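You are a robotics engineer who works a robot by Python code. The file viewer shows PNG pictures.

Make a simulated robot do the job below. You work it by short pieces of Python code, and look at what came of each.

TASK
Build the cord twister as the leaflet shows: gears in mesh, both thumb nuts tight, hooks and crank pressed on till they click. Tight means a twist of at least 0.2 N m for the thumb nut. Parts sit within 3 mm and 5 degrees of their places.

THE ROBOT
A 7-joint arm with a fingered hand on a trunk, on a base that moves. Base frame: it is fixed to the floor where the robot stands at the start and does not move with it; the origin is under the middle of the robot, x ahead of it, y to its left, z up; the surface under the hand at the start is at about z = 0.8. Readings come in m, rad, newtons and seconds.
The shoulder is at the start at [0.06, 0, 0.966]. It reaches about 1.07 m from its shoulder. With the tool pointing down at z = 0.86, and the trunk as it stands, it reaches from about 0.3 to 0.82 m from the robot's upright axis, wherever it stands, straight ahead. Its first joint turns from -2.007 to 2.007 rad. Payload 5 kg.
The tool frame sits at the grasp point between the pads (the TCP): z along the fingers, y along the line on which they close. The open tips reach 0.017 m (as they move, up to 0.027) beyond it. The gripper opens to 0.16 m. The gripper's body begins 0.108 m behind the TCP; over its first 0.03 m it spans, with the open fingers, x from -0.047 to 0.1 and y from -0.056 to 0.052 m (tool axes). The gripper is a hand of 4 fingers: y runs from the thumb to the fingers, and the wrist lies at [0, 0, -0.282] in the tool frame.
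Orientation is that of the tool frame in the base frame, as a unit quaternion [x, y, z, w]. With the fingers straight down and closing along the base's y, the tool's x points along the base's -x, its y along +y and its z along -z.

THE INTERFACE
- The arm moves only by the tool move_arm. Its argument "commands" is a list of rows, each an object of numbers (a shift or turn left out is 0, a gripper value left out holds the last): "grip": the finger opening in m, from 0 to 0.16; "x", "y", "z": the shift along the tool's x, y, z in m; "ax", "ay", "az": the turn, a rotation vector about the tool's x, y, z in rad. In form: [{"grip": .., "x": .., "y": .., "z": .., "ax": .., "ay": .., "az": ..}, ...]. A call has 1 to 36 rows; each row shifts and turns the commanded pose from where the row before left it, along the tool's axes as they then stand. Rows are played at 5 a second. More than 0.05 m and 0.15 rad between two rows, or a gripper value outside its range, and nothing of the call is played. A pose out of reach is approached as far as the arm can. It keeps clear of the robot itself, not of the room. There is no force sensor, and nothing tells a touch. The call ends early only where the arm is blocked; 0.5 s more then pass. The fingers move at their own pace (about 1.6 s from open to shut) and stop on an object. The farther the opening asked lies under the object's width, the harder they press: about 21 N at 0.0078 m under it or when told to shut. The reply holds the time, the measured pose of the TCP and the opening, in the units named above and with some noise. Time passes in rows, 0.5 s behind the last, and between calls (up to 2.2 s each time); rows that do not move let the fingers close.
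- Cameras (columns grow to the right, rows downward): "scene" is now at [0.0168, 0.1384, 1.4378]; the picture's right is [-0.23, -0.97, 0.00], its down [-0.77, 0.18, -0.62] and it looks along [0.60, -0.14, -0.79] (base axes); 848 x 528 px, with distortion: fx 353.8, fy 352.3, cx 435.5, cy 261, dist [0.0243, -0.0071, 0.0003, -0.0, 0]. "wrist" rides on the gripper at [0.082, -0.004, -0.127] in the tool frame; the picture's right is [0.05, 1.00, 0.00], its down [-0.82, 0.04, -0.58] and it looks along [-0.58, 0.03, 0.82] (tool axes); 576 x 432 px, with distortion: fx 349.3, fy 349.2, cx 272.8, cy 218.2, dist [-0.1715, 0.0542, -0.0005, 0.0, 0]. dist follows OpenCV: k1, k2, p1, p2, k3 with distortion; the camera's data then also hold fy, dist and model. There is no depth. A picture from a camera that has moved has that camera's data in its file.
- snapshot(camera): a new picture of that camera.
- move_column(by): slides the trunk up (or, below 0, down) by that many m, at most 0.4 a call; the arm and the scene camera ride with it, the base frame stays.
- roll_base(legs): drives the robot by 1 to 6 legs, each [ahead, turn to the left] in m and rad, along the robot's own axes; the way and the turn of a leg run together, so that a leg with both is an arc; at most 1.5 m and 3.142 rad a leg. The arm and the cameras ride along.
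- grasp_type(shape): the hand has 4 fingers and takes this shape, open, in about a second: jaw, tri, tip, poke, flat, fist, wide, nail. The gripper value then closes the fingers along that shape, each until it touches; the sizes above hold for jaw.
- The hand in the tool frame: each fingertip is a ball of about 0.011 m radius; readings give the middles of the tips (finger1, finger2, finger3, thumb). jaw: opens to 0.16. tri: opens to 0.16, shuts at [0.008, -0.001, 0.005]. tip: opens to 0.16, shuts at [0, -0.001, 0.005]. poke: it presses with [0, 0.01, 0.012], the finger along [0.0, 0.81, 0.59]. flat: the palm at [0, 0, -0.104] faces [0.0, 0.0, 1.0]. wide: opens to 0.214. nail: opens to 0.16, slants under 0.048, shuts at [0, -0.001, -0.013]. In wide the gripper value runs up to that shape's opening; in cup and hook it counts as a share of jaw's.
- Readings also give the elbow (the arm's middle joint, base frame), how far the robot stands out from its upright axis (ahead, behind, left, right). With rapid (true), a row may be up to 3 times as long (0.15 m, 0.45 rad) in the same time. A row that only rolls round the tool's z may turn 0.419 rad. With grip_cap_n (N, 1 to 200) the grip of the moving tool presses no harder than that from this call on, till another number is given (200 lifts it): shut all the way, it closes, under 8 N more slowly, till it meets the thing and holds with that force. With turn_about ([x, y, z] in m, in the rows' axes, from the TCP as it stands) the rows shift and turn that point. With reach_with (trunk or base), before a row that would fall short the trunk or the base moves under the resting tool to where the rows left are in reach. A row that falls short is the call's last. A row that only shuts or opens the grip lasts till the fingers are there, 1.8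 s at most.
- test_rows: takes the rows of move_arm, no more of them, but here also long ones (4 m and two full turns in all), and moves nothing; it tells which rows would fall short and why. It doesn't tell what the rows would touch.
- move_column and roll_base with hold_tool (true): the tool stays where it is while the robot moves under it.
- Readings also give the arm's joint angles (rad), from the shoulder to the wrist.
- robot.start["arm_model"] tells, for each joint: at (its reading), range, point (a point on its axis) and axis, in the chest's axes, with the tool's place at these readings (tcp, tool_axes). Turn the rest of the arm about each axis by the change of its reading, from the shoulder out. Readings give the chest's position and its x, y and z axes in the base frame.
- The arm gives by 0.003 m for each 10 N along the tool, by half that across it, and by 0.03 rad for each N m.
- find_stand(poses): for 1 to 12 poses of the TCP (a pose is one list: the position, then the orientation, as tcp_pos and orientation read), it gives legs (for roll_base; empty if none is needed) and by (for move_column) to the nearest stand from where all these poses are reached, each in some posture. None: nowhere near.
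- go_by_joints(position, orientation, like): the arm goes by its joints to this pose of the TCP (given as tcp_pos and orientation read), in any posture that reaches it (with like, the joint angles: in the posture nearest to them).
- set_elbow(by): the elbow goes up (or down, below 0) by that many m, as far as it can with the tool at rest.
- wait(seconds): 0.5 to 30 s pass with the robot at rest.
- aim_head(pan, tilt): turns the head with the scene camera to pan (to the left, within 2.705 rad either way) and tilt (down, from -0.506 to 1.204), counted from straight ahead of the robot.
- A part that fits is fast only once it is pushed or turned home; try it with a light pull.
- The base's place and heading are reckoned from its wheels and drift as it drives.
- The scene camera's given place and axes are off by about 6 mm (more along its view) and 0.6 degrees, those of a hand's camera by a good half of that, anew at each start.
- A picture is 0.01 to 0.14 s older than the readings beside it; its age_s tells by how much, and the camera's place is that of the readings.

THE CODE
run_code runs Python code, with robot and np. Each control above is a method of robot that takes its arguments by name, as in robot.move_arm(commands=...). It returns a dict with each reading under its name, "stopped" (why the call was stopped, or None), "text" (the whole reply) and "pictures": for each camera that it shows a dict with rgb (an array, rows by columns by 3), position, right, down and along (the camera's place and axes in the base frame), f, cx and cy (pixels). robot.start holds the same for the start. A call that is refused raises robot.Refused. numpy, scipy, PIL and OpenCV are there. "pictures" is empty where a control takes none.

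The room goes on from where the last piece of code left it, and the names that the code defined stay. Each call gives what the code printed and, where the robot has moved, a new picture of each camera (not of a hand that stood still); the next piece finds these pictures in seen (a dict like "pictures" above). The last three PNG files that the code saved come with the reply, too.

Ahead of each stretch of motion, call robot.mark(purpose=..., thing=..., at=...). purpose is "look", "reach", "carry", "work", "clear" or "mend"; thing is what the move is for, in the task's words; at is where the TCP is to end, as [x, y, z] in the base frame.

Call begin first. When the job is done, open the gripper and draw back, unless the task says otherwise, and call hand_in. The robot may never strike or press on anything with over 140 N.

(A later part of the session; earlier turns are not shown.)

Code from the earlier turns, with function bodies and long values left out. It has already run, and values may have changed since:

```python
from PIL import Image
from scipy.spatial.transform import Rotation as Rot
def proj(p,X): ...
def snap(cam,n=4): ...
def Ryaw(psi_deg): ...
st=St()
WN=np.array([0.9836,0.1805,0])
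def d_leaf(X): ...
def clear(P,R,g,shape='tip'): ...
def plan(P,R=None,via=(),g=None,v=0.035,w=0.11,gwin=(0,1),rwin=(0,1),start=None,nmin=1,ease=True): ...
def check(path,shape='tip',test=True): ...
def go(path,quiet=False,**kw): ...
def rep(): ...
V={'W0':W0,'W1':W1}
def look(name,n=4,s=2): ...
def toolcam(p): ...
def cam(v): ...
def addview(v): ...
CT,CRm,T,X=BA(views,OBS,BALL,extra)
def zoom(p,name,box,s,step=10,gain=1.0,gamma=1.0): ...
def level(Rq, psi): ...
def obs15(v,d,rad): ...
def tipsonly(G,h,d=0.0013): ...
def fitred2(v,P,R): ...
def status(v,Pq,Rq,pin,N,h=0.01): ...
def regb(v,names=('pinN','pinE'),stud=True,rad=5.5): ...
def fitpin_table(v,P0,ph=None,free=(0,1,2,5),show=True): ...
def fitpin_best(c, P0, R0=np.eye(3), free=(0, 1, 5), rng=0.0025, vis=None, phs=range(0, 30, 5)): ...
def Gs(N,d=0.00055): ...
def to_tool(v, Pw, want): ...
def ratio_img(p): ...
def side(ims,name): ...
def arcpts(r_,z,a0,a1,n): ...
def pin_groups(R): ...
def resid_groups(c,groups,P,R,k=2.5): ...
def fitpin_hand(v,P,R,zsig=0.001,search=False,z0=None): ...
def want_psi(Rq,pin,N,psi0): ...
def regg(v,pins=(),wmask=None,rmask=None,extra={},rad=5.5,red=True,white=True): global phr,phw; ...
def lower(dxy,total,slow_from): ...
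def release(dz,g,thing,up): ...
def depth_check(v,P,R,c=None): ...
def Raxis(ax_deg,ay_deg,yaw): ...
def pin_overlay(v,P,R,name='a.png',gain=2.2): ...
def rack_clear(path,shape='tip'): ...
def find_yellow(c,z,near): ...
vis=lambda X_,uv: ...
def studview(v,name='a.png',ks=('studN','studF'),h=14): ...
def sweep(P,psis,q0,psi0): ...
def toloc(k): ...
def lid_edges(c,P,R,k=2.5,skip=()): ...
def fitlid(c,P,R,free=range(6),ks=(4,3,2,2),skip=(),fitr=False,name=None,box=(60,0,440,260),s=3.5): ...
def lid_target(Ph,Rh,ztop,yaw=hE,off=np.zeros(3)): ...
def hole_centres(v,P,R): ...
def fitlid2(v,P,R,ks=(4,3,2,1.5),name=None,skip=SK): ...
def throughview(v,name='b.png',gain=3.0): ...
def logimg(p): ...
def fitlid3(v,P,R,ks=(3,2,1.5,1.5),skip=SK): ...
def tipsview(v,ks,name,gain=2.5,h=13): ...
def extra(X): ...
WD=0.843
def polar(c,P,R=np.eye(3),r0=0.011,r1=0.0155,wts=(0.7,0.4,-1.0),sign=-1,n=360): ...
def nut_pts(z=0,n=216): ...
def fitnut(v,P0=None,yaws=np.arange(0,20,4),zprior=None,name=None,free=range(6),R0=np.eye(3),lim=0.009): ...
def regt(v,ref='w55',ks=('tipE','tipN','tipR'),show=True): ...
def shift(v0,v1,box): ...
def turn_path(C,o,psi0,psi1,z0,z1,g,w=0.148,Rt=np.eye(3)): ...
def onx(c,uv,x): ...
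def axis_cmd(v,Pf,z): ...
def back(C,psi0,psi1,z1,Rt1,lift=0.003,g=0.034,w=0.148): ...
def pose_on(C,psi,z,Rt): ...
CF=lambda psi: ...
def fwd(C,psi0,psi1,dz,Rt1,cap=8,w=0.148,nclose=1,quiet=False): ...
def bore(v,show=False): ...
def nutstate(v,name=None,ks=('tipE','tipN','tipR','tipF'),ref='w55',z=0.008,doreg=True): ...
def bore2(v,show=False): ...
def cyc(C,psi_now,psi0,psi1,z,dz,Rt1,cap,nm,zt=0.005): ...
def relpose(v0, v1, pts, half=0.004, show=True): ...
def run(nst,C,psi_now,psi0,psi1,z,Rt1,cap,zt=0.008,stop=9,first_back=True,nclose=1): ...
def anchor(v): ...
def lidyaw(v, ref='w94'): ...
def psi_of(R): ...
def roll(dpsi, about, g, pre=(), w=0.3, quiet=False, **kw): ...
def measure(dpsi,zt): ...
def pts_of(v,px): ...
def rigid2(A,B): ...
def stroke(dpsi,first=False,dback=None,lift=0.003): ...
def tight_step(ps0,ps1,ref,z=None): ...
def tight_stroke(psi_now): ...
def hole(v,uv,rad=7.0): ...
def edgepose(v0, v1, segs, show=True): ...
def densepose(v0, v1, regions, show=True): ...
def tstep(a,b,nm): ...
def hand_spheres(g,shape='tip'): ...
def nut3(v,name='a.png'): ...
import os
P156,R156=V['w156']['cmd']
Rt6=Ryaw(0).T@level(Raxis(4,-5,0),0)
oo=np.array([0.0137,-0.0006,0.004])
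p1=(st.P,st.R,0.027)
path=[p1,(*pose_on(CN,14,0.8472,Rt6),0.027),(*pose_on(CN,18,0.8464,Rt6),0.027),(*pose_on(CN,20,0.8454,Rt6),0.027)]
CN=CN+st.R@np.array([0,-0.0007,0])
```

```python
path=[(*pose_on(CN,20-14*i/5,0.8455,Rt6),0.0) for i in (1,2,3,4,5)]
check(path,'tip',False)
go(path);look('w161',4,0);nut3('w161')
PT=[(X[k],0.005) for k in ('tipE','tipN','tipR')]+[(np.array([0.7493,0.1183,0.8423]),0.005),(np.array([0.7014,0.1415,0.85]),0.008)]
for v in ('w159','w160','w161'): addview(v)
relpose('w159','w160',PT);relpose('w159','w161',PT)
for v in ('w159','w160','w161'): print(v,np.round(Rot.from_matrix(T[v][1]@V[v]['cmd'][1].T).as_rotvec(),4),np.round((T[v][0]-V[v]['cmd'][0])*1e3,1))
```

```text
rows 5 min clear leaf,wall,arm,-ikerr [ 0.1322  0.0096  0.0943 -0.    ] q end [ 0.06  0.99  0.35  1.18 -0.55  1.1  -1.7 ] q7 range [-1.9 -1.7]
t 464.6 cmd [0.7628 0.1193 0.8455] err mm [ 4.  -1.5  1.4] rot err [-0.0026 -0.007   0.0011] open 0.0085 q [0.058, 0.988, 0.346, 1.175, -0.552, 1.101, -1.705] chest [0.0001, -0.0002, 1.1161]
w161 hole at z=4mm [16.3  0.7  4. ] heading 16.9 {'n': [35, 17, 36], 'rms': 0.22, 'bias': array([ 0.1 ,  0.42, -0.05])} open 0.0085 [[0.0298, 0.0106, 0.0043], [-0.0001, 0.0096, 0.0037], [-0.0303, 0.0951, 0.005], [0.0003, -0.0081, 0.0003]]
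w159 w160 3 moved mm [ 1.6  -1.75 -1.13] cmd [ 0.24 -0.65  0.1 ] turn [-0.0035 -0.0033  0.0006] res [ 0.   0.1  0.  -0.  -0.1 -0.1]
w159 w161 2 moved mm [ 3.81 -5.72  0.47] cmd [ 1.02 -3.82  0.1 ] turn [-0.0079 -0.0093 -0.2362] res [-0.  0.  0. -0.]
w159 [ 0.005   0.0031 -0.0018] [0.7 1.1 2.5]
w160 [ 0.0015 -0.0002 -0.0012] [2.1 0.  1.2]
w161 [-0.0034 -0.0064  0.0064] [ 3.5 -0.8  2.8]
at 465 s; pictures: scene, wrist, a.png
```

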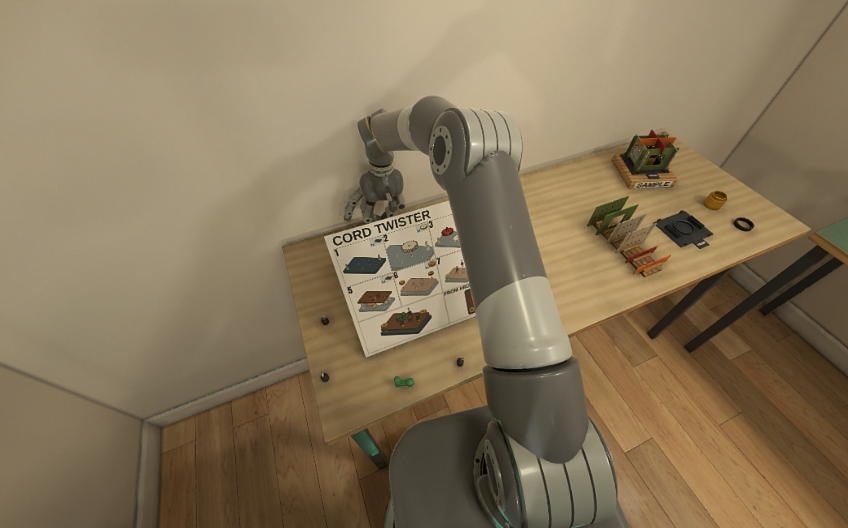

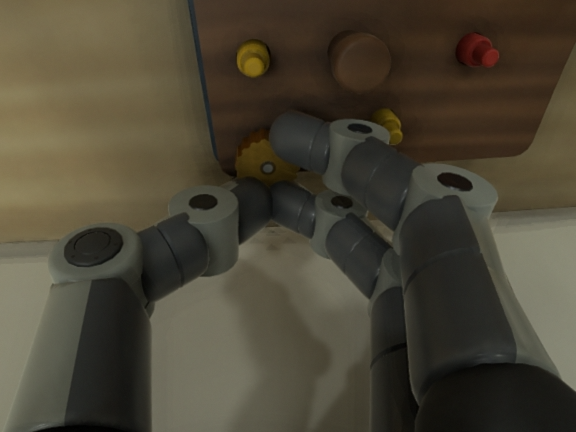

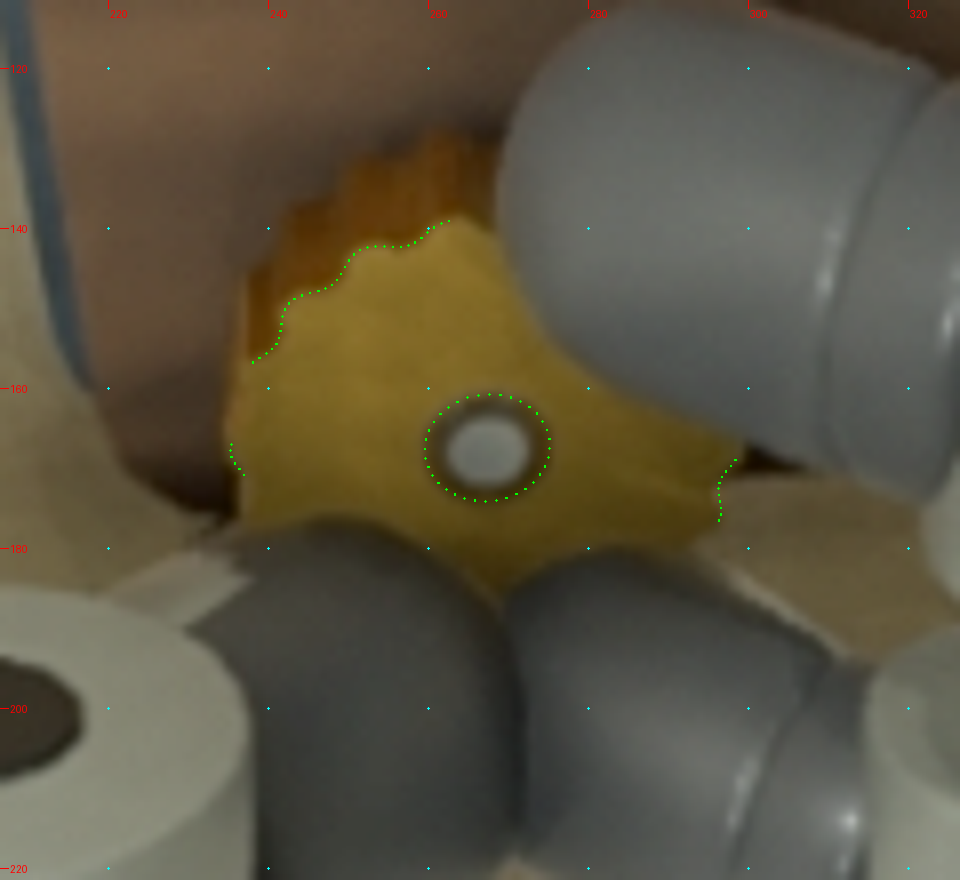

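```python
oo_tri=oo.copy();oo=np.array([0,-0.0009,0.0048])
import io,contextlib
names=sorted([k for k in V if k.startswith('w') and k[1:].isdigit() and 103<=int(k[1:])<=147],key=lambda s:int(s[1:]))
Tk={k:T[k] for k in T}
for k in names:
    r=V[k]['r'];P,R=V[k]['cmd'];Rm=Rot.from_quat(r['orientation']).as_matrix()
    q,_=np.array(r['joint angles']),0
    try:
        with contextlib.redirect_stdout(io.StringIO()): h=nut3(k,'tmp.png')
    except Exception as e: h=np.nan
    print(k,r['t'],np.round(P,4),'psi',round(psi_of(R),1),'nut',round(h,1),'err',np.round((np.array(r['tcp_pos'])-P)*1e3,1),'rotz',np.round(Rot.from_matrix(Rm@R.T).as_rotvec()[2],4),'open',r['opening'],'q7',q[6])
T.update(Tk);oo=oo_tri
if os.path.exists('tmp.png'): os.remove('tmp.png')
```

```text
w103 316.1 [0.6207 0.2301 0.8855] psi 92.0 nut 11.3 err [-0.2  0.6 -1.7] rotz 0.0019 open 0.0257 q7 -2.731
w104 317.9 [0.6195 0.2312 0.857 ] psi 92.0 nut 11.2 err [1.  1.2 0.1] rotz -0.001 open 0.0256 q7 -2.695
w105 318.8 [0.6192 0.23   0.853 ] psi 92.0 nut 11.2 err [1.6 0.7 0.2] rotz -0.001 open 0.0256 q7 -2.691
w106 322.8 [0.6219 0.2309 0.8503] psi -86.0 nut 14.6 err [-0.7  1.3  0.8] rotz -0.0076 open 0.0251 q7 0.044
w107 329.9 [0.6217 0.2306 0.8481] psi -86.0 nut 16.9 err [-0.9  0.3  0.4] rotz 0.0009 open 0.0227 q7 0.044
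w108 337.1 [0.6217 0.2306 0.8477] psi -86.0 nut 18.0 err [ 0.2  1.8 -0.4] rotz -0.0005 open 0.0228 q7 0.056
w109 348.9 [0.6217 0.2306 0.8474] psi -86.0 nut nan err [ 0.1  4.4 -0.5] rotz -0.0033 open 0.0176 q7 0.059
w110 354.4 [0.6425 0.2191 0.8567] psi 90.0 nut nan err [-0.1  0.6  0.1] rotz 0.0042 open 0.0367 q7 -2.721
w111 359.1 [0.6447 0.2186 0.8486] psi -86.0 nut 3.5 err [-0.7  0.2 -0.5] rotz -0.0061 open 0.0219 q7 0.009
w112 366.9 [0.6447 0.2186 0.8486] psi -86.0 nut 7.1 err [0.4 1.1 0.9] rotz -0.0076 open 0.0223 q7 0.014
w113 374.8 [0.6447 0.2186 0.8486] psi -86.0 nut 9.2 err [ 0.3  0.2 -0.6] rotz -0.0061 open 0.0223 q7 0.012
w114 383.3 [0.6447 0.2186 0.8486] psi -86.0 nut 14.8 err [0.9 0.1 0.4] rotz 0.0024 open 0.0239 q7 0.01
w115 385.9 [0.6439 0.2185 0.8462] psi -32.0 nut 14.8 err [2.1 0.3 1.5] rotz 0.0031 open 0.0334 q7 -0.801
w116 387.6 [0.6439 0.2185 0.8462] psi -32.0 nut 16.8 err [0.4 1.7 0.1] rotz -0.007 open 0.0232 q7 -0.792
w117 388.4 [0.644  0.2185 0.8462] psi -42.0 nut 9.4 err [0.7 1.5 0.3] rotz 0.0003 open 0.0232 q7 -0.635
w118 389.7 [0.6442 0.2183 0.8462] psi -66.0 nut 6.2 err [0.5 1.6 0.1] rotz -0.0029 open 0.0232 q7 -0.257
w119 391.0 [0.6442 0.218  0.8462] psi -90.0 nut 3.0 err [0.6 1.8 0.2] rotz 0.0 open 0.023 q7 0.115
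w120 396.2 [0.644  0.2187 0.8462] psi -32.0 nut 2.9 err [0.4 1.  1.2] rotz -0.0071 open 0.0217 q7 -0.791
w121 397.1 [0.6441 0.2187 0.8462] psi -42.0 nut 14.8 err [0.6 0.6 1.1] rotz -0.0034 open 0.0214 q7 -0.634
w122 398.0 [0.6442 0.2186 0.8462] psi -54.0 nut 3.5 err [0.6 0.6 1.2] rotz 0.0036 open 0.0219 q7 -0.45
w123 398.9 [0.6443 0.2185 0.8462] psi -66.0 nut 11.5 err [1.8 0.3 1. ] rotz -0.0012 open 0.0217 q7 -0.258
w124 399.7 [0.6443 0.2183 0.8462] psi -78.0 nut 19.3 err [1.7 0.5 1.1] rotz -0.004 open 0.0218 q7 -0.066
w125 400.5 [0.6443 0.2182 0.8462] psi -90.0 nut 7.6 err [1.7 0.4 1.1] rotz -0.0013 open 0.0217 q7 0.113
w126 404.8 [0.644  0.2187 0.8462] psi -32.0 nut 7.6 err [ 0.7 -0.   0.2] rotz -0.0052 open 0.0226 q7 -0.791
w127 405.7 [0.6441 0.2187 0.8462] psi -42.0 nut 18.1 err [ 1.  -0.3  0.2] rotz 0.0003 open 0.0217 q7 -0.632
w128 406.6 [0.6442 0.2186 0.8462] psi -54.0 nut 6.6 err [ 0.4 -0.3  1.9] rotz 0.0035 open 0.0217 q7 -0.447
w129 407.5 [0.6443 0.2185 0.8462] psi -66.0 nut 14.2 err [ 0.4 -0.4  1.9] rotz -0.0012 open 0.0217 q7 -0.258
w130 408.4 [0.6443 0.2183 0.8462] psi -78.0 nut 2.3 err [ 0.3 -0.3  2. ] rotz -0.0025 open 0.0213 q7 -0.065
w131 409.3 [0.6443 0.2182 0.8462] psi -90.0 nut 10.3 err [ 0.3 -0.3  0.3] rotz -0.0057 open 0.0214 q7 0.117
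w132 414.6 [0.6441 0.2187 0.8462] psi -42.0 nut 0.5 err [1.2 0.  0.2] rotz 0.0003 open 0.0217 q7 -0.635
w133 415.4 [0.6442 0.2186 0.8462] psi -54.0 nut 8.3 err [1.  0.  0.1] rotz -0.0028 open 0.0217 q7 -0.438
w134 416.1 [0.6443 0.2185 0.8462] psi -66.0 nut 16.7 err [0.9 0.  0.1] rotz 0.0015 open 0.0217 q7 -0.258
w135 416.8 [0.6443 0.2183 0.8462] psi -78.0 nut 5.3 err [0.8 0.2 0.2] rotz 0.0003 open 0.0217 q7 -0.068
w136 417.5 [0.6443 0.2182 0.8462] psi -90.0 nut 14.7 err [0.8 0.3 0.1] rotz 0.0029 open 0.0217 q7 0.11
w137 423.7 [0.6441 0.2187 0.8461] psi -42.0 nut 14.5 err [ 0.9 -0.3  2. ] rotz 0.0066 open 0.0236 q7 -0.639
w138 424.5 [0.6442 0.2186 0.8461] psi -48.0 nut 14.4 err [ 0.4 -0.   1.9] rotz 0.0008 open 0.0234 q7 -0.536
w139 425.2 [0.6442 0.2186 0.8461] psi -54.0 nut 13.8 err [-0.3  1.   0.7] rotz 0.0018 open 0.023 q7 -0.447
w140 427.4 [0.6442 0.2186 0.8461] psi -54.0 nut 14.6 err [ 0.9 -1.1  0.4] rotz 0.0018 open 0.0354 q7 -0.447
w141 428.2 [0.6432 0.2196 0.8459] psi -64.5 nut 14.5 err [ 1.7 -0.2  0.5] rotz -0.0085 open 0.0324 q7 -0.274
w142 430.1 [0.6432 0.2196 0.8459] psi -64.5 nut 14.3 err [ 0.5 -0.7  0.2] rotz -0.0014 open 0.0222 q7 -0.278
w143 430.9 [0.6432 0.2195 0.8459] psi -72.5 nut 13.9 err [ 0.6 -0.8  0.1] rotz 0.0072 open 0.0222 q7 -0.159
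w144 432.4 [0.6432 0.2195 0.8459] psi -72.5 nut 14.0 err [ 0.5 -0.8  0.1] rotz 0.0028 open 0.0222 q7 -0.154
w145 433.1 [0.6433 0.2194 0.8459] psi -81.0 nut 13.2 err [ 0.5 -0.8  0.1] rotz 0.0058 open 0.0216 q7 -0.026
w146 434.3 [0.6413 0.2191 0.8459] psi -80.0 nut 13.5 err [ 2.2 -0.5 -1.5] rotz 0.004 open 0.0213 q7 -0.035
w147 435.4 [0.6413 0.2193 0.8459] psi -90.0 nut 12.2 err [ 2.1  0.2 -0.1] rotz 0.0072 open 0.0212 q7 0.117
at 465 s; pictures: none, as the robot has not moved
```

```python
oo_tri=oo.copy();oo=np.array([0,-0.0009,0.0048])
names=sorted([k for k in V if k.startswith('w') and k[1:].isdigit() and 66<=int(k[1:])<=100],key=lambda s:int(s[1:]))
Tk={k:T[k] for k in T}
for k in names:
    r=V[k]['r'];P,R=V[k]['cmd'];Rm=Rot.from_quat(r['orientation']).as_matrix()
    if P[0]<0.7: continue
    q,_=np.array(r['joint angles']),0
    try:
        with contextlib.redirect_stdout(io.StringIO()): h=nut3(k,'tmp.png')
    except Exception as e: h=np.nan
    print(k,r['t'],np.round(P,4),'psi',round(psi_of(R),1),'nut',round(h,1),'err',np.round((np.array(r['tcp_pos'])-P)*1e3,1),'rotz',np.round(Rot.from_matrix(Rm@R.T).as_rotvec()[2],4),'open',r['opening'],'q7',q[6])
T.update(Tk);oo=oo_tri
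if os.path.exists('tmp.png'): os.remove('tmp.png')
```

```text
w66 168.1 [0.7309 0.1329 0.861 ] psi -148.0 nut 10.0 err [ 0.2 -0.8  0.1] rotz 0.0002 open 0.0363 q7 0.648
w67 172.9 [0.7281 0.134  0.8484] psi 132.0 nut 7.0 err [1.7 0.4 0.5] rotz -0.005 open 0.0231 q7 1.957
w68 179.3 [0.7281 0.1338 0.8478] psi 140.0 nut 19.4 err [1.7 0.2 0.9] rotz -0.0017 open 0.0229 q7 1.824
w69 185.7 [0.7281 0.134  0.8476] psi 132.0 nut 17.1 err [2.2 0.7 2.2] rotz -0.0024 open 0.0222 q7 1.955
w70 189.2 [0.7291 0.133  0.8485] psi -146.0 nut 16.8 err [ 1.7 -2.6  2.2] rotz 0.0025 open 0.0334 q7 0.606
w71 190.7 [0.729  0.133  0.8482] psi -154.0 nut 12.1 err [-0.2 -0.6  1.8] rotz -0.0026 open 0.0232 q7 0.744
w72 191.3 [0.7288 0.133  0.8481] psi -162.0 nut 5.2 err [-0.1 -0.4  2.1] rotz 0.0021 open 0.0225 q7 0.873
w73 193.2 [0.7279 0.134  0.8496] psi 132.0 nut 2.1 err [ 2.6 -0.3  0.4] rotz -0.0026 open 0.0219 q7 1.948
w74 199.5 [0.7279 0.1339 0.8496] psi 138.0 nut 7.8 err [1.3 0.1 1.1] rotz -0.0011 open 0.0237 q7 1.861
w75 206.0 [0.7279 0.134  0.8496] psi 132.0 nut 15.4 err [ 2.2 -0.7  0.9] rotz 0.0022 open 0.0237 q7 1.943
w76 212.5 [0.7279 0.1339 0.8496] psi 138.0 nut 19.9 err [ 0.7 -0.4 -0.2] rotz -0.001 open 0.0238 q7 1.84
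w77 218.8 [0.7276 0.1344 0.8495] psi 137.0 nut 7.9 err [ 2.3 -0.4  1.9] rotz -0.0072 open 0.0225 q7 1.873
w78 225.6 [0.7276 0.1344 0.8495] psi 137.0 nut 11.1 err [ 1.4 -1.3  1.3] rotz 0.0039 open 0.0223 q7 1.857
w79 232.3 [0.7276 0.1344 0.8495] psi 137.0 nut 19.6 err [ 1.2 -0.6  1. ] rotz -0.0052 open 0.0234 q7 1.871
w80 239.1 [0.7276 0.1344 0.8495] psi 137.0 nut 1.9 err [ 1.2 -1.1  2.3] rotz 0.0014 open 0.0221 q7 1.854
w81 242.4 [0.7286 0.1335 0.8495] psi -146.0 nut 1.6 err [ 2.2 -2.   1.5] rotz -0.0017 open 0.0343 q7 0.607
w82 242.8 [0.7286 0.1335 0.8465] psi -146.0 nut 1.6 err [ 1.  -2.4  2.6] rotz -0.0036 open 0.0344 q7 0.609
w83 246.7 [0.7274 0.1348 0.8483] psi 137.0 nut 9.9 err [ 1.1 -0.4  1.7] rotz -0.0008 open 0.0228 q7 1.868
w84 253.2 [0.7274 0.1348 0.8483] psi 137.0 nut 12.0 err [ 1.1 -1.7  1.3] rotz -0.007 open 0.0236 q7 1.857
w85 259.7 [0.7274 0.1348 0.8483] psi 137.0 nut 19.6 err [ 1.9 -1.4  0.3] rotz -0.0071 open 0.0226 q7 1.866
w86 266.2 [0.7274 0.1348 0.8482] psi 139.0 nut 4.3 err [ 1.7 -2.4  1.1] rotz 0.0011 open 0.0228 q7 1.84
w87 272.6 [0.7274 0.1348 0.8482] psi 139.0 nut 14.8 err [ 1.2 -1.9  1.2] rotz -0.0012 open 0.024 q7 1.831
w88 279.0 [0.7274 0.1348 0.8482] psi 139.0 nut 18.1 err [ 2.9 -1.6  0.6] rotz 0.0035 open 0.0233 q7 1.824
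w89 282.1 [0.7282 0.1343 0.848 ] psi -146.0 nut 18.3 err [ 1.1 -3.   0.9] rotz 0.0051 open 0.0347 q7 0.6
w90 284.2 [0.7282 0.1343 0.848 ] psi -146.0 nut 18.3 err [ 1.2 -3.4 -0.3] rotz 0.0006 open 0.0228 q7 0.602
w91 285.0 [0.7281 0.1343 0.848 ] psi -154.0 nut 15.7 err [ 1.  -3.2  0. ] rotz 0.0059 open 0.0227 q7 0.733
w92 285.8 [0.7279 0.1343 0.848 ] psi -162.0 nut 10.8 err [ 0.4 -3.3  0.9] rotz 0.0061 open 0.0227 q7 0.866
w93 286.7 [0.7278 0.1344 0.848 ] psi -170.0 nut nan err [ 2.3 -4.7  6.7] rotz 0.0021 open 0.0184 q7 1.004
w94 294.7 [0.7311 0.1312 0.8561] psi 10.0 nut nan err [ 0.4 -0.3 -0.9] rotz -0.0002 open 0.0357 q7 -1.805
w95 295.8 [0.731  0.1347 0.8458] psi 10.0 nut 9.1 err [ 0.7 -1.2 -0.7] rotz -0.0003 open 0.0313 q7 -1.794
w96 297.5 [0.731  0.1347 0.8458] psi 10.0 nut 9.1 err [0.2 1.1 0.3] rotz 0.0016 open 0.0203 q7 -1.798
w97 298.3 [0.7311 0.1347 0.8458] psi 2.0 nut 6.4 err [0.1 1.  0.3] rotz 0.0112 open 0.0203 q7 -1.676
w98 299.1 [0.7312 0.1347 0.8458] psi -6.0 nut 2.1 err [-0.3  0.8  0.4] rotz 0.0127 open 0.0204 q7 -1.546
w99 300.0 [0.7313 0.1347 0.8458] psi -12.0 nut 2.1 err [ 2.8 -0.3  0. ] rotz 0.0027 open 0.0199 q7 -1.433
w100 301.5 [0.7314 0.1348 0.8468] psi -12.0 nut 2.0 err [ 1.  -1.2 -0.3] rotz 0.0009 open 0.0399 q7 -1.433
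at 465 s; pictures: none, as the robot has not moved
```

```python
up=st.P+np.array([-0.018,-0.003,0.04])
robot.mark(purpose='clear',thing='thumb nut',at=[float(x) for x in up])
go([(st.P+[0,0,0.0025],st.R,0.027)],grip_cap_n=200);look('w162',4,0);nut3('w162')
addview('w162');addview('w161');relpose('w162','w161',PT)
for v in ('w161','w162'): print(v,np.round(Rot.from_matrix(T[v][1]@V[v]['cmd'][1].T).as_rotvec(),4),np.round((T[v][0]-V[v]['cmd'][0])*1e3,1))
```

```text
t 465.3 cmd [0.7628 0.1193 0.848 ] err mm [ 3.5 -1.6  0.5] rot err [-0.0027 -0.007   0.0031] open 0.0127 q [0.058, 0.986, 0.346, 1.175, -0.552, 1.105, -1.709] chest [0.0002, 0.0, 1.1161]
w162 hole at z=4mm [15.8 -0.2  4. ] heading 16.6 {'n': [46, 27, 36], 'rms': 0.23, 'bias': array([0.02, 0.41, 0.06])} open 0.0127 [[0.0304, 0.0137, 0.0049], [-0.0001, 0.0121, 0.0039], [-0.0306, 0.094, 0.0039], [0.0, -0.0103, 0.0005]]
w162 w161 4 moved mm [ 1.46 -0.62 -1.6 ] cmd [ 0.   0.  -2.5] turn [-0.0019  0.0002 -0.0005] res [ 0.1  0.   0.  -0.1 -0.2 -0.   0.   0.1]
w161 [-0.0041 -0.0054  0.0024] [ 3.8 -1.3  1.8]
w162 [-0.0021 -0.0056  0.0029] [ 2.4 -0.6  0.9]
at 465 s; pictures: scene, wrist, a.png
```

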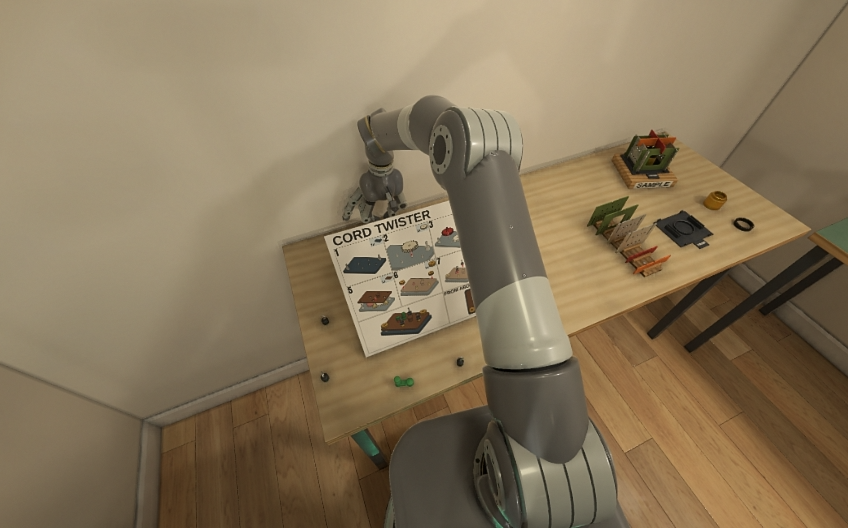

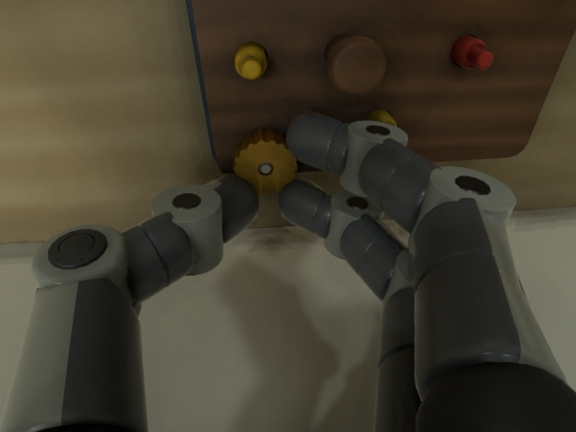

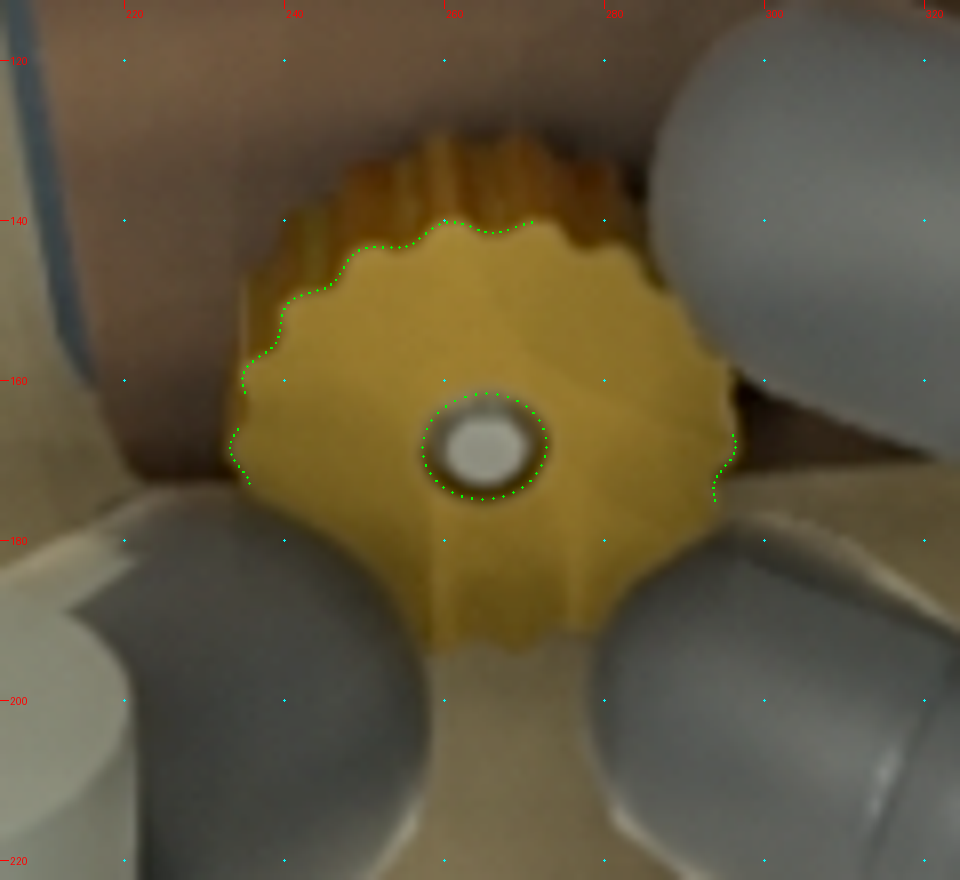

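```python
H0={'h1':np.array([0.493,0.300,0.81]),'h2':np.array([0.348,0.310,0.81]),'h3':np.array([0.310,0.0127,0.81]),'cr':np.array([0.298,0.143,0.81])}
for k,p in H0.items():
    out=[]
    for v in V:
        if 'cmd' not in V[v] or V[v]['rgb'].shape[1]!=576: continue
        if v not in T:
            try: addview(v)
            except Exception: continue
        c=cam(v);d=p-c['position']
        if d@c['along']<0.05 or (d@c['along'])/np.linalg.norm(d)<0.68: continue
        u=proj(c,p)
        if 10<u[0]<566 and 10<u[1]<422: out.append((round(float(np.linalg.norm(d)),3),v,u.round().astype(int).tolist()))
    print(k,sorted(out)[:14])
zoom(V['w101'],'a.png',(0,130,330,432),3,20)
zoom(V['w102'],'b.png',(0,0,576,432),2,40)
```

```text
h1 [(0.261, 'w105', [442, 269]), (0.263, 'w104', [441, 263]), (0.28, 'w110', [468, 274]), (0.284, 'w103', [427, 241]), (0.384, 'w93', [21, 384])]
h2 [(0.518, 'w101', [498, 402])]
h3 [(0.225, 'w102', [449, 294]), (0.259, 'w101', [433, 245]), (0.508, 'w51', [121, 393]), (0.51, 'w49', [135, 413]), (0.514, 'w47', [135, 409]), (0.516, 'w48', [139, 404])]
cr [(0.338, 'w102', [521, 369]), (0.364, 'w101', [501, 322]), (0.485, 'w50', [36, 370]), (0.489, 'w51', [22, 348]), (0.49, 'w49', [42, 361]), (0.492, 'w47', [41, 361]), (0.495, 'w48', [49, 352])]
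at 465 s; pictures: a.png, b.png
```

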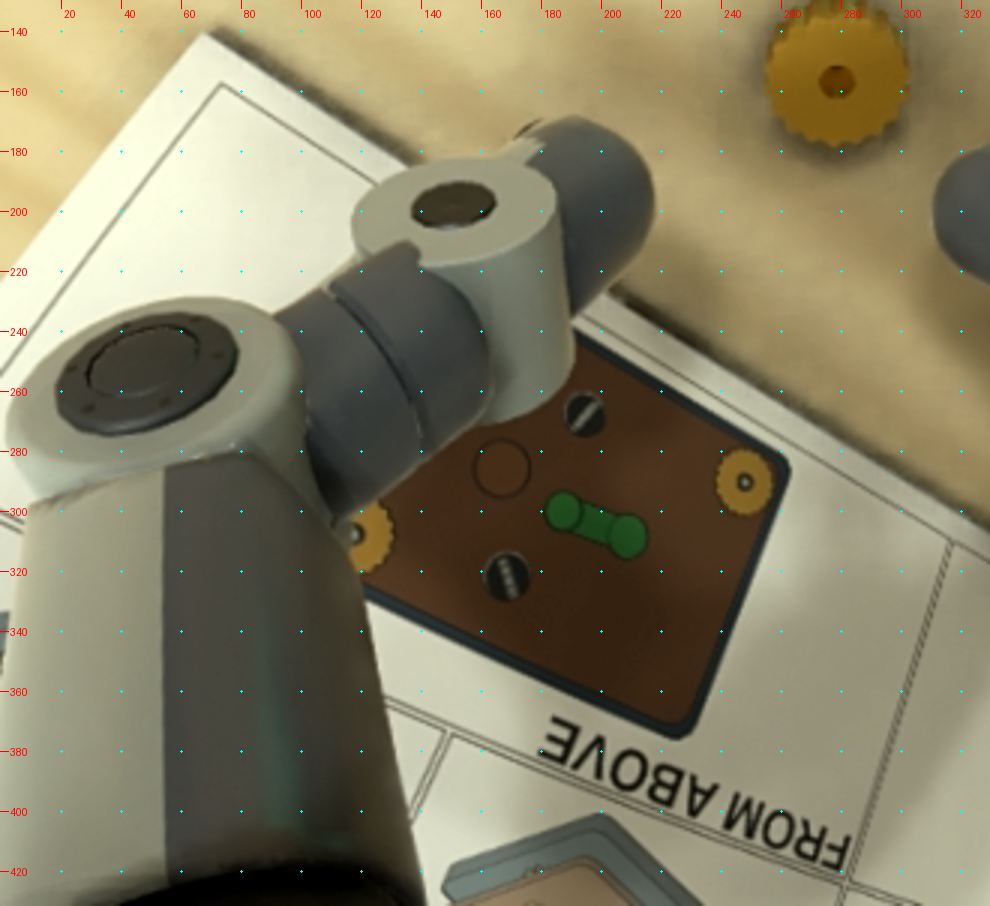

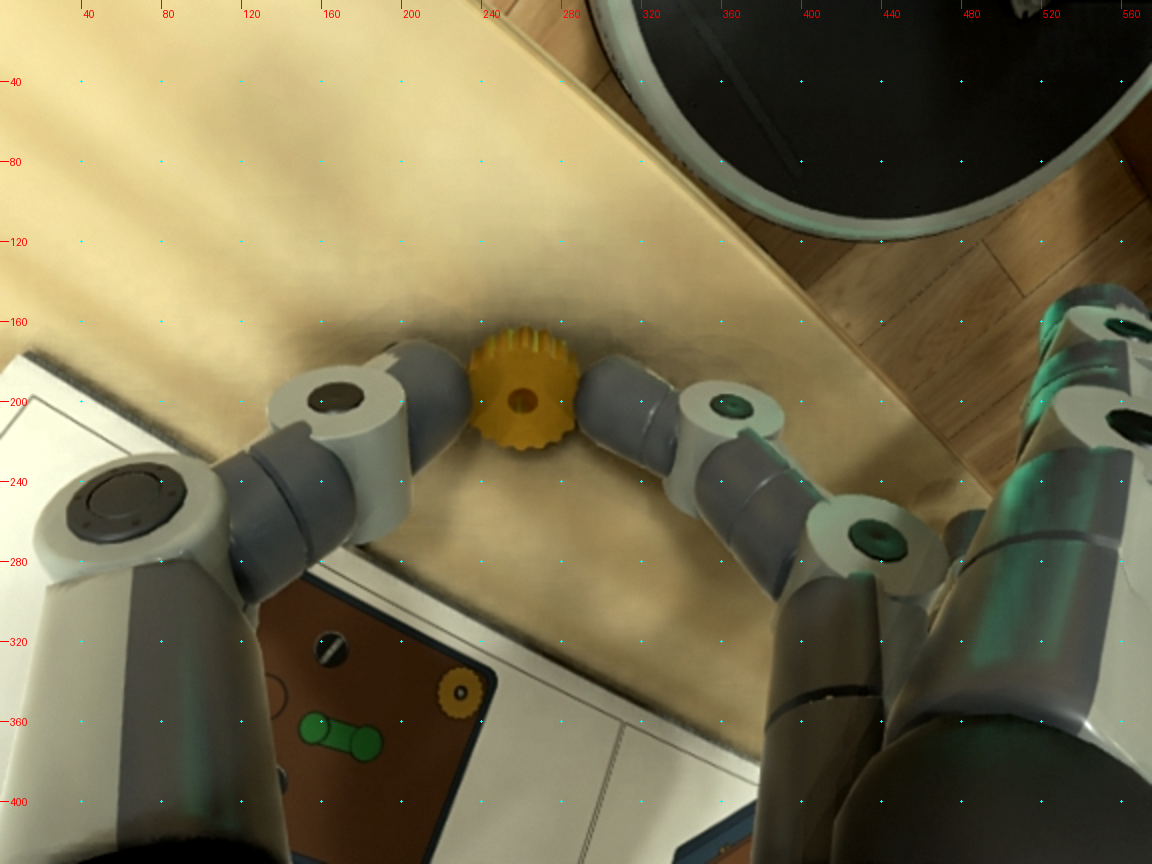

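```python
ims=[]
for v,k in [('w105','h1'),('w103','h1'),('w110','h1'),('w101','h3')]:
    u=proj(cam(v),H0[k]).astype(int)
    zoom(V[v],'tmp.png',(u[0]-30,u[1]-35,u[0]+30,u[1]+45),6,10,gamma=0.7);ims.append(Image.open('tmp.png').copy())
side(ims,'a.png')
S9=snap('scene',12)
ims=[]
for k in H0:
    u=proj(S9,H0[k]).astype(int);print(k,u)
    zoom(S9,'tmp.png',(u[0]-16,u[1]-16,u[0]+16,u[1]+16),11,5,gamma=0.7);ims.append(Image.open('tmp.png').copy())
side(ims,'b.png');os.remove('tmp.png')
zoom(S9,'c.png',(330,200,490,360),7,20)
```

```text
h1 [327 319]
h2 [325 376]
h3 [459 362]
cr [403 381]
at 465 s; pictures: a.png, b.png, c.png
```

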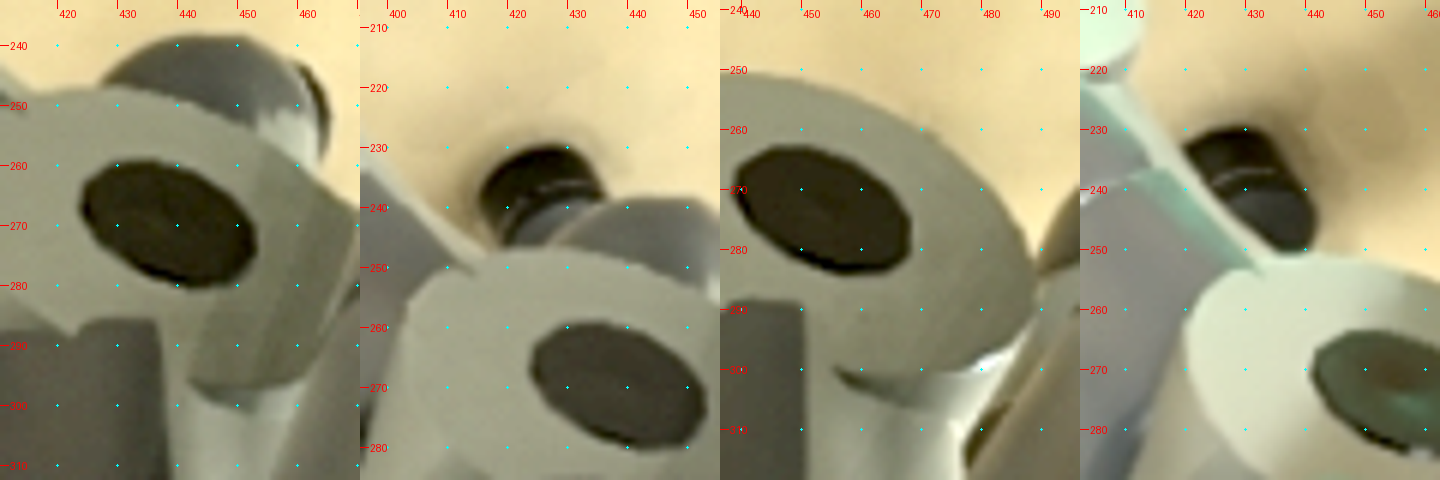

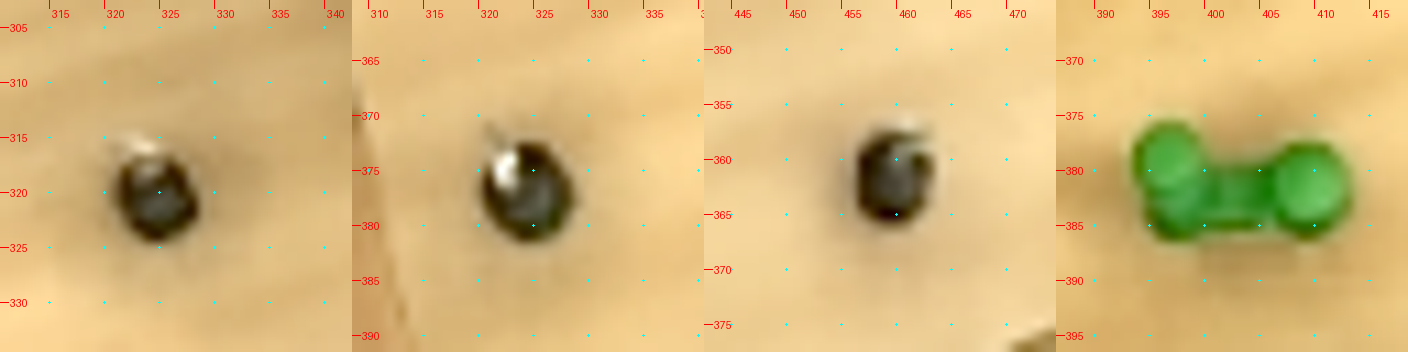

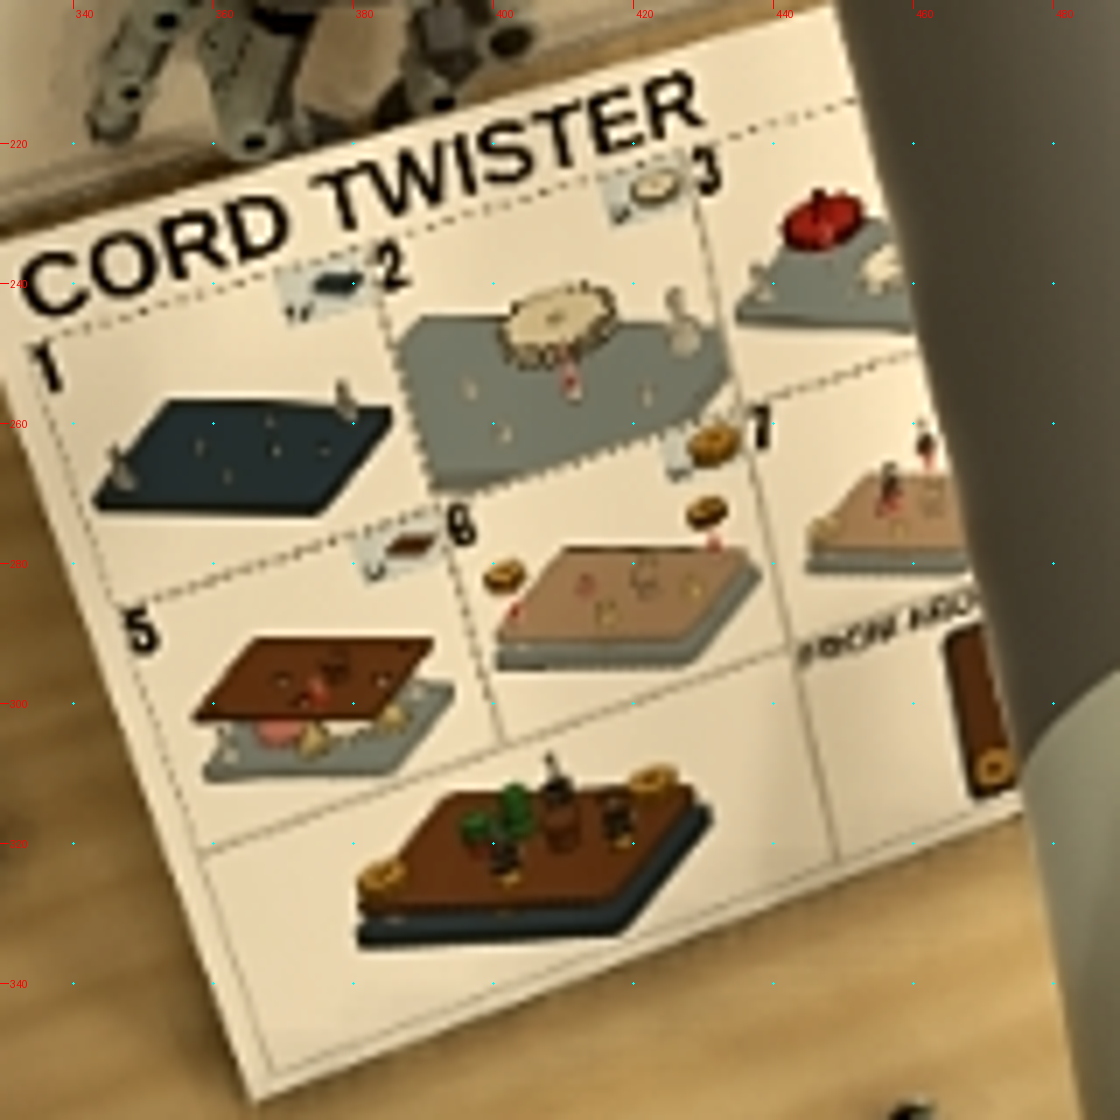

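```python
c=toolcam(V['w102']);print(V['w102']['r']['fingertips'])
for nm,uv,x in [('f2 DIP',(366,202),0.0105),('f2 PIP',(438,269),0.012),('th IP',(167,198),0.0135),('th MCP',(62,247),0.016)]:
    print(nm,np.round(onx(c,np.array(uv,float),x),4))
h1=np.array([0.491,0.302,0.819])
for tilt in (0,3,6):
    Rw=Rot.from_rotvec(np.radians(-tilt)*np.array([WN[0],WN[1],0])).as_matrix()
    print(tilt,np.round(Rw@[0,0,1],3),[(ps,int(round(clear(h1,Rw@Ryaw(ps),0.03)[0]*1e3))) for ps in range(-270,91,20)])
```

```text
[[0.0296, 0.1139, -0.0075], [-0.0006, 0.0204, 0.005], [-0.0302, 0.1151, -0.0066], [0.0006, -0.0249, 0.0033]]
f2 DIP [ 0.0105  0.0401 -0.0101]
f2 PIP [ 0.012   0.0544 -0.0496]
th IP [ 0.0135 -0.0357 -0.0181]
th MCP [ 0.016  -0.0595 -0.051 ]
0 [0. 0. 1.] [(-270, 8), (-250, -5), (-230, 5), (-210, -5), (-190, 7), (-170, 13), (-150, 13), (-130, 12), (-110, -1), (-90, 6), (-70, 13), (-50, 13), (-30, 13), (-10, 13), (10, 13), (30, 13), (50, -6), (70, -17), (90, 8)]
3 [-0.009  0.051  0.999] [(-270, 5), (-250, -3), (-230, 3), (-210, -7), (-190, 6), (-170, 17), (-150, 20), (-130, 20), (-110, 6), (-90, 8), (-70, 20), (-50, 20), (-30, 20), (-10, 20), (10, 20), (30, 20), (50, -2), (70, -19), (90, 5)]
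6 [-0.019  0.103  0.995] [(-270, 3), (-250, -2), (-230, 0), (-210, -9), (-190, 7), (-170, 17), (-150, 27), (-130, 27), (-110, 14), (-90, 13), (-70, 26), (-50, 27), (-30, 27), (-10, 27), (10, 27), (30, 27), (50, 3), (70, -21), (90, 3)]
at 465 s; pictures: none, as the robot has not moved
```

```python
def fingers(w,idle='curl'):
    # spheres of the tip-shaped hand in the tool frame; w: the gap between the pads
    S=[]
    def chain(pts,rs):
        for a,b,ra,rb in zip(pts[:-1],pts[1:],rs[:-1],rs[1:]):
            for t in np.linspace(0,1,5): S.append((*(np.array(a)*(1-t)+np.array(b)*t),ra*(1-t)+rb*t))
    y=w/2+0.0103;chain([(0,y,0.006),(0,y+0.019,-0.0105),(0,y*0.7+0.04,-0.05),(0,0.04,-0.115)],[0.0103,0.012,0.0135,0.014])
    for x in(-0.004,0.004): S.append((x,y+0.009,0.0165,0.003))
    y=-(w/2+0.0125);chain([(0,y,0.004),(0,y-0.012,-0.018),(0,y*0.7-0.042,-0.051),(0,-0.04,-0.115)],[0.0125,0.0145,0.018,0.018])
    for x in(-0.005,0.005): S.append((x,y-0.008,0.0165,0.003))
    for yy,zz in {'curl':[(0.095,0.005)],'open':[(0.124,-0.013)],'both':[(0.095,0.005),(0.11,-0.004),(0.124,-0.013)]}[idle]:
        for x in(-0.03,0.03):
            chain([(x,yy,zz),(x,yy+0.003,zz-0.025),(x,0.04+(yy-0.04)*0.7,zz*0.6-0.068),(x,0.04,-0.115)],[0.0103,0.012,0.0135,0.014]);S.append((x,yy+0.009,zz+0.008,0.003))
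    return np.array(S)
def d_cyl(Xw,c,r,top):
    dr=np.maximum(np.linalg.norm(Xw[:,:2]-c[:2],axis=1)-r,0);dz=np.maximum(Xw[:,2]-top,0);return np.hypot(dr,dz)
def obstacles(mounted=(),skip=()):
    O={'knob':(X['pinC'],0.0105,0.850),'nutF':(X['studF'],0.0135,0.8425),'nutN':(X['studN'],0.0135,0.8425)}
    for k in 'EFNR':
        if k in skip: continue
        O['hub'+k]=(X['tip'+k],0.006,0.837);O['stub'+k]=(X['tip'+k],0.0035,0.8445)
        if k in mounted: O['hook'+k]=(X['tip'+k],0.008,0.857);O['wire'+k]=(X['tip'+k],0.0075,0.878)
    return O
def small_clear(P,R,w,O,idle='both'):
    S=fingers(w,idle);Xw=S[:,:3]@R.T+P
    d={k:(d_cyl(Xw,*o)-S[:,3]).min() for k,o in O.items()};d['wall']=(WD-Xw@WN-S[:,3]).min();d['leaf']=(d_leaf(Xw)-S[:,3]).min()
    k=min(d,key=d.get);return d[k],k
for k,m in [('E',''),('E','F'),('E','FN'),('F',''),('F','E'),('F','EN'),('N',''),('N','EF'),('R','EFN')]:
    P=np.r_[X['tip'+k][:2],0.855];O=obstacles(m,k);out=[]
    for ps in range(-180,180,10):
        d=min([small_clear(P,Ryaw(ps),0.016,O,'curl'),small_clear(P,Ryaw(ps),0.030,O,'both'),(clear(P,Ryaw(ps),0.03)[1],'W')])
        if d[0]>0.003: out.append(f'{ps}:{d[0]*1e3:.0f}{d[1][:1]+d[1][-1]}')
    print(k,'with',m,' '.join(out))
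```

```text
E with  -30:4kb 60:6nF
E with F 60:6nF
E with FN 
F with  0:4kb 60:3hR 90:3nN
F with E 60:3hR 90:3nN
F with EN 60:3hR
N with  -180:10hR -170:12kb -160:8kb -150:4kb -60:6kb -50:6hR -40:3hR -30:4sR -20:3hR -10:6hR 0:7nN 10:9nN 20:6kb 120:4kb 130:5hR 150:3hR 170:5hR
N with EF -180:10hR -170:12kb -160:7wE -50:6hR -40:3hR -30:4sR -20:3hR -10:6hR 0:7nN 10:9nN 20:5wE 130:5hR 150:3hR 170:5hR
R with EFN 90:4wF 100:11wF 110:11wN 120:3wN
at 465 s; pictures: none, as the robot has not moved
```

```python
oo=np.array([0,-0.0009,0.0048])
hov=np.array([0.491,0.305,0.868]);Rh=Ryaw(12)
up=st.P+np.array([-0.012,0,0.03])
pA=plan(hov,Rh,via=[st.P+[-0.01,0,0.09],(0.72,0.16,0.95),(0.69,0.37,0.94),(0.50,0.33,0.93)],g=0.034,v=0.04,rwin=(0.15,0.8))
check(pA,'tip')
O=obstacles()
print([ (round(small_clear(p,r_,0.027,O,'both')[0]*1e3),small_clear(p,r_,0.027,O,'both')[1]) for p,r_,g in pA])
print([int(clear(p,r_,g)[0]*1e3) for p,r_,g in pA]);print(np.round([p for p,_,_ in pA[:5]],4))
print(clear(hov,Rh,0.16),small_clear(hov,Rh,0.16,O,'open'))
```

```text
rows 15 min clear leaf,wall,arm,-ikerr [ 0.0084  0.0136  0.0533 -0.    ] q end [-0.3   0.6   0.39  1.86 -0.55  0.86 -1.13] q7 range [-1.71 -1.13]
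every row is in reach
fingertips at the last pose, as now bent (base frame): [[0.459, 0.317, 0.864], [0.488, 0.322, 0.864], [0.5, 0.41, 0.868], [0.496, 0.288, 0.868]]
[(6, 'nutF'), (21, 'nutF'), (34, 'wall'), (43, 'wall'), (54, 'wall'), (68, 'wall'), (72, 'stubR'), (72, 'nutN'), (75, 'nutN'), (61, 'leaf'), (46, 'leaf'), (34, 'leaf'), (25, 'leaf'), (18, 'leaf'), (16, 'leaf')]
[122, 109, 94, 81, 68, 55, 38, 17, 8, 24, 24, 21, 18, 13, 9]
[[0.761  0.1197 0.8616]
 [0.757  0.1229 0.8811]
 [0.7492 0.1339 0.9029]
 [0.737  0.1555 0.9199]
 [0.7214 0.1837 0.9299]]
(np.float64(0.009642421910552444), np.float64(0.2340203937446348)) (np.float64(0.014255705332905762), 'leaf')
at 465 s; pictures: scene, wrist
```

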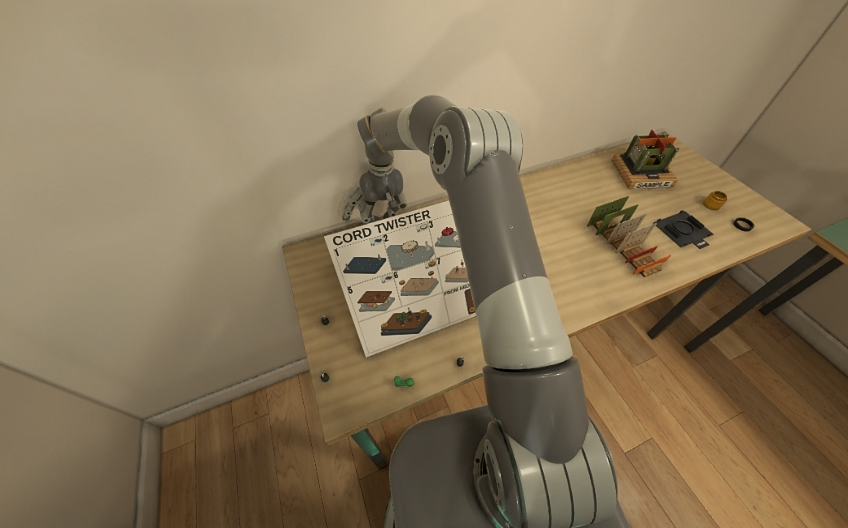

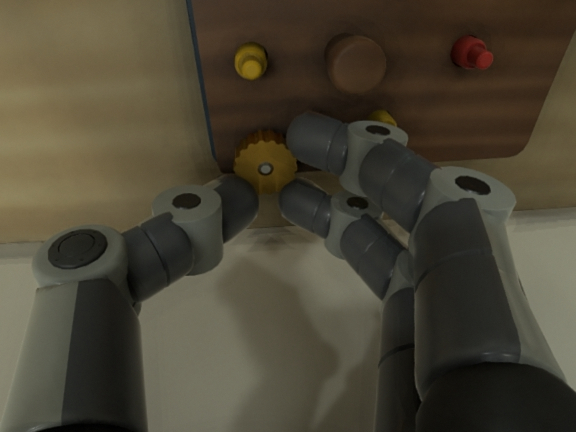

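```python
hov=np.array([0.491,0.316,0.862]);Rh=Ryaw(12)
pA=plan(hov,Rh,via=[st.P+[-0.012,0,0.08],(0.735,0.17,0.92),(0.72,0.41,0.92),(0.50,0.35,0.91)],g=0.034,v=0.04,rwin=(0.15,0.8))
check(pA,'tip',False);print([int(clear(p,r_,g)[0]*1e3) for p,r_,g in pA],[round(small_clear(p,r_,0.027,O,'both')[0]*1e3) for p,r_,g in pA])
assert min(clear(p,r_,g)[0] for p,r_,g in pA)>0.017
go([(st.P,st.R,0.028)],grip_cap_n=200)
robot.mark(purpose='reach',thing='hook',at=[0.491,0.302,0.82])
go(pA)
r=robot.grasp_type(shape='tip');st.r=r;st.g=0.16;rep()
look('w163',4,2);addview('w163');print(proj(cam('w163'),H0['h1']))
```

```text
rows 15 min clear leaf,wall,arm,-ikerr [ 0.0209  0.014   0.0556 -0.    ] q end [-0.33  0.62  0.38  1.84 -0.55  0.86 -1.12] q7 range [-1.71 -1.12]
[121, 109, 97, 89, 80, 70, 55, 40, 39, 48, 49, 42, 35, 27, 20] [6, 19, 32, 37, 45, 53, 62, 61, 71, 85, 70, 56, 43, 33, 27]
t 466.2 cmd [0.7628 0.1193 0.848 ] err mm [-0.   0.6  0.4] rot err [-0.0008 -0.0029  0.0013] open 0.0288 q [0.058, 0.984, 0.347, 1.18, -0.55, 1.105, -1.707] chest [-0.0001, 0.0, 1.1161]
t 469.6 cmd [0.491 0.316 0.862] err mm [ 0.6 -0.5  0.3] rot err [ 0.0022 -0.0018 -0.0012] open 0.032 q [-0.328, 0.618, 0.377, 1.845, -0.548, 0.857, -1.121] chest [-0.0002, 0.0001, 1.1161]
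t 470.5 cmd [0.491 0.316 0.862] err mm [ 1.  -0.4  0.4] rot err [ 0.0022 -0.0018 -0.0012] open 0.159 q [-0.328, 0.618, 0.379, 1.843, -0.548, 0.86, -1.122] chest [-0.0001, 0.0001, 1.1161]
[238.4697 150.2726]
at 470 s; pictures: scene, wrist, w163.png
```

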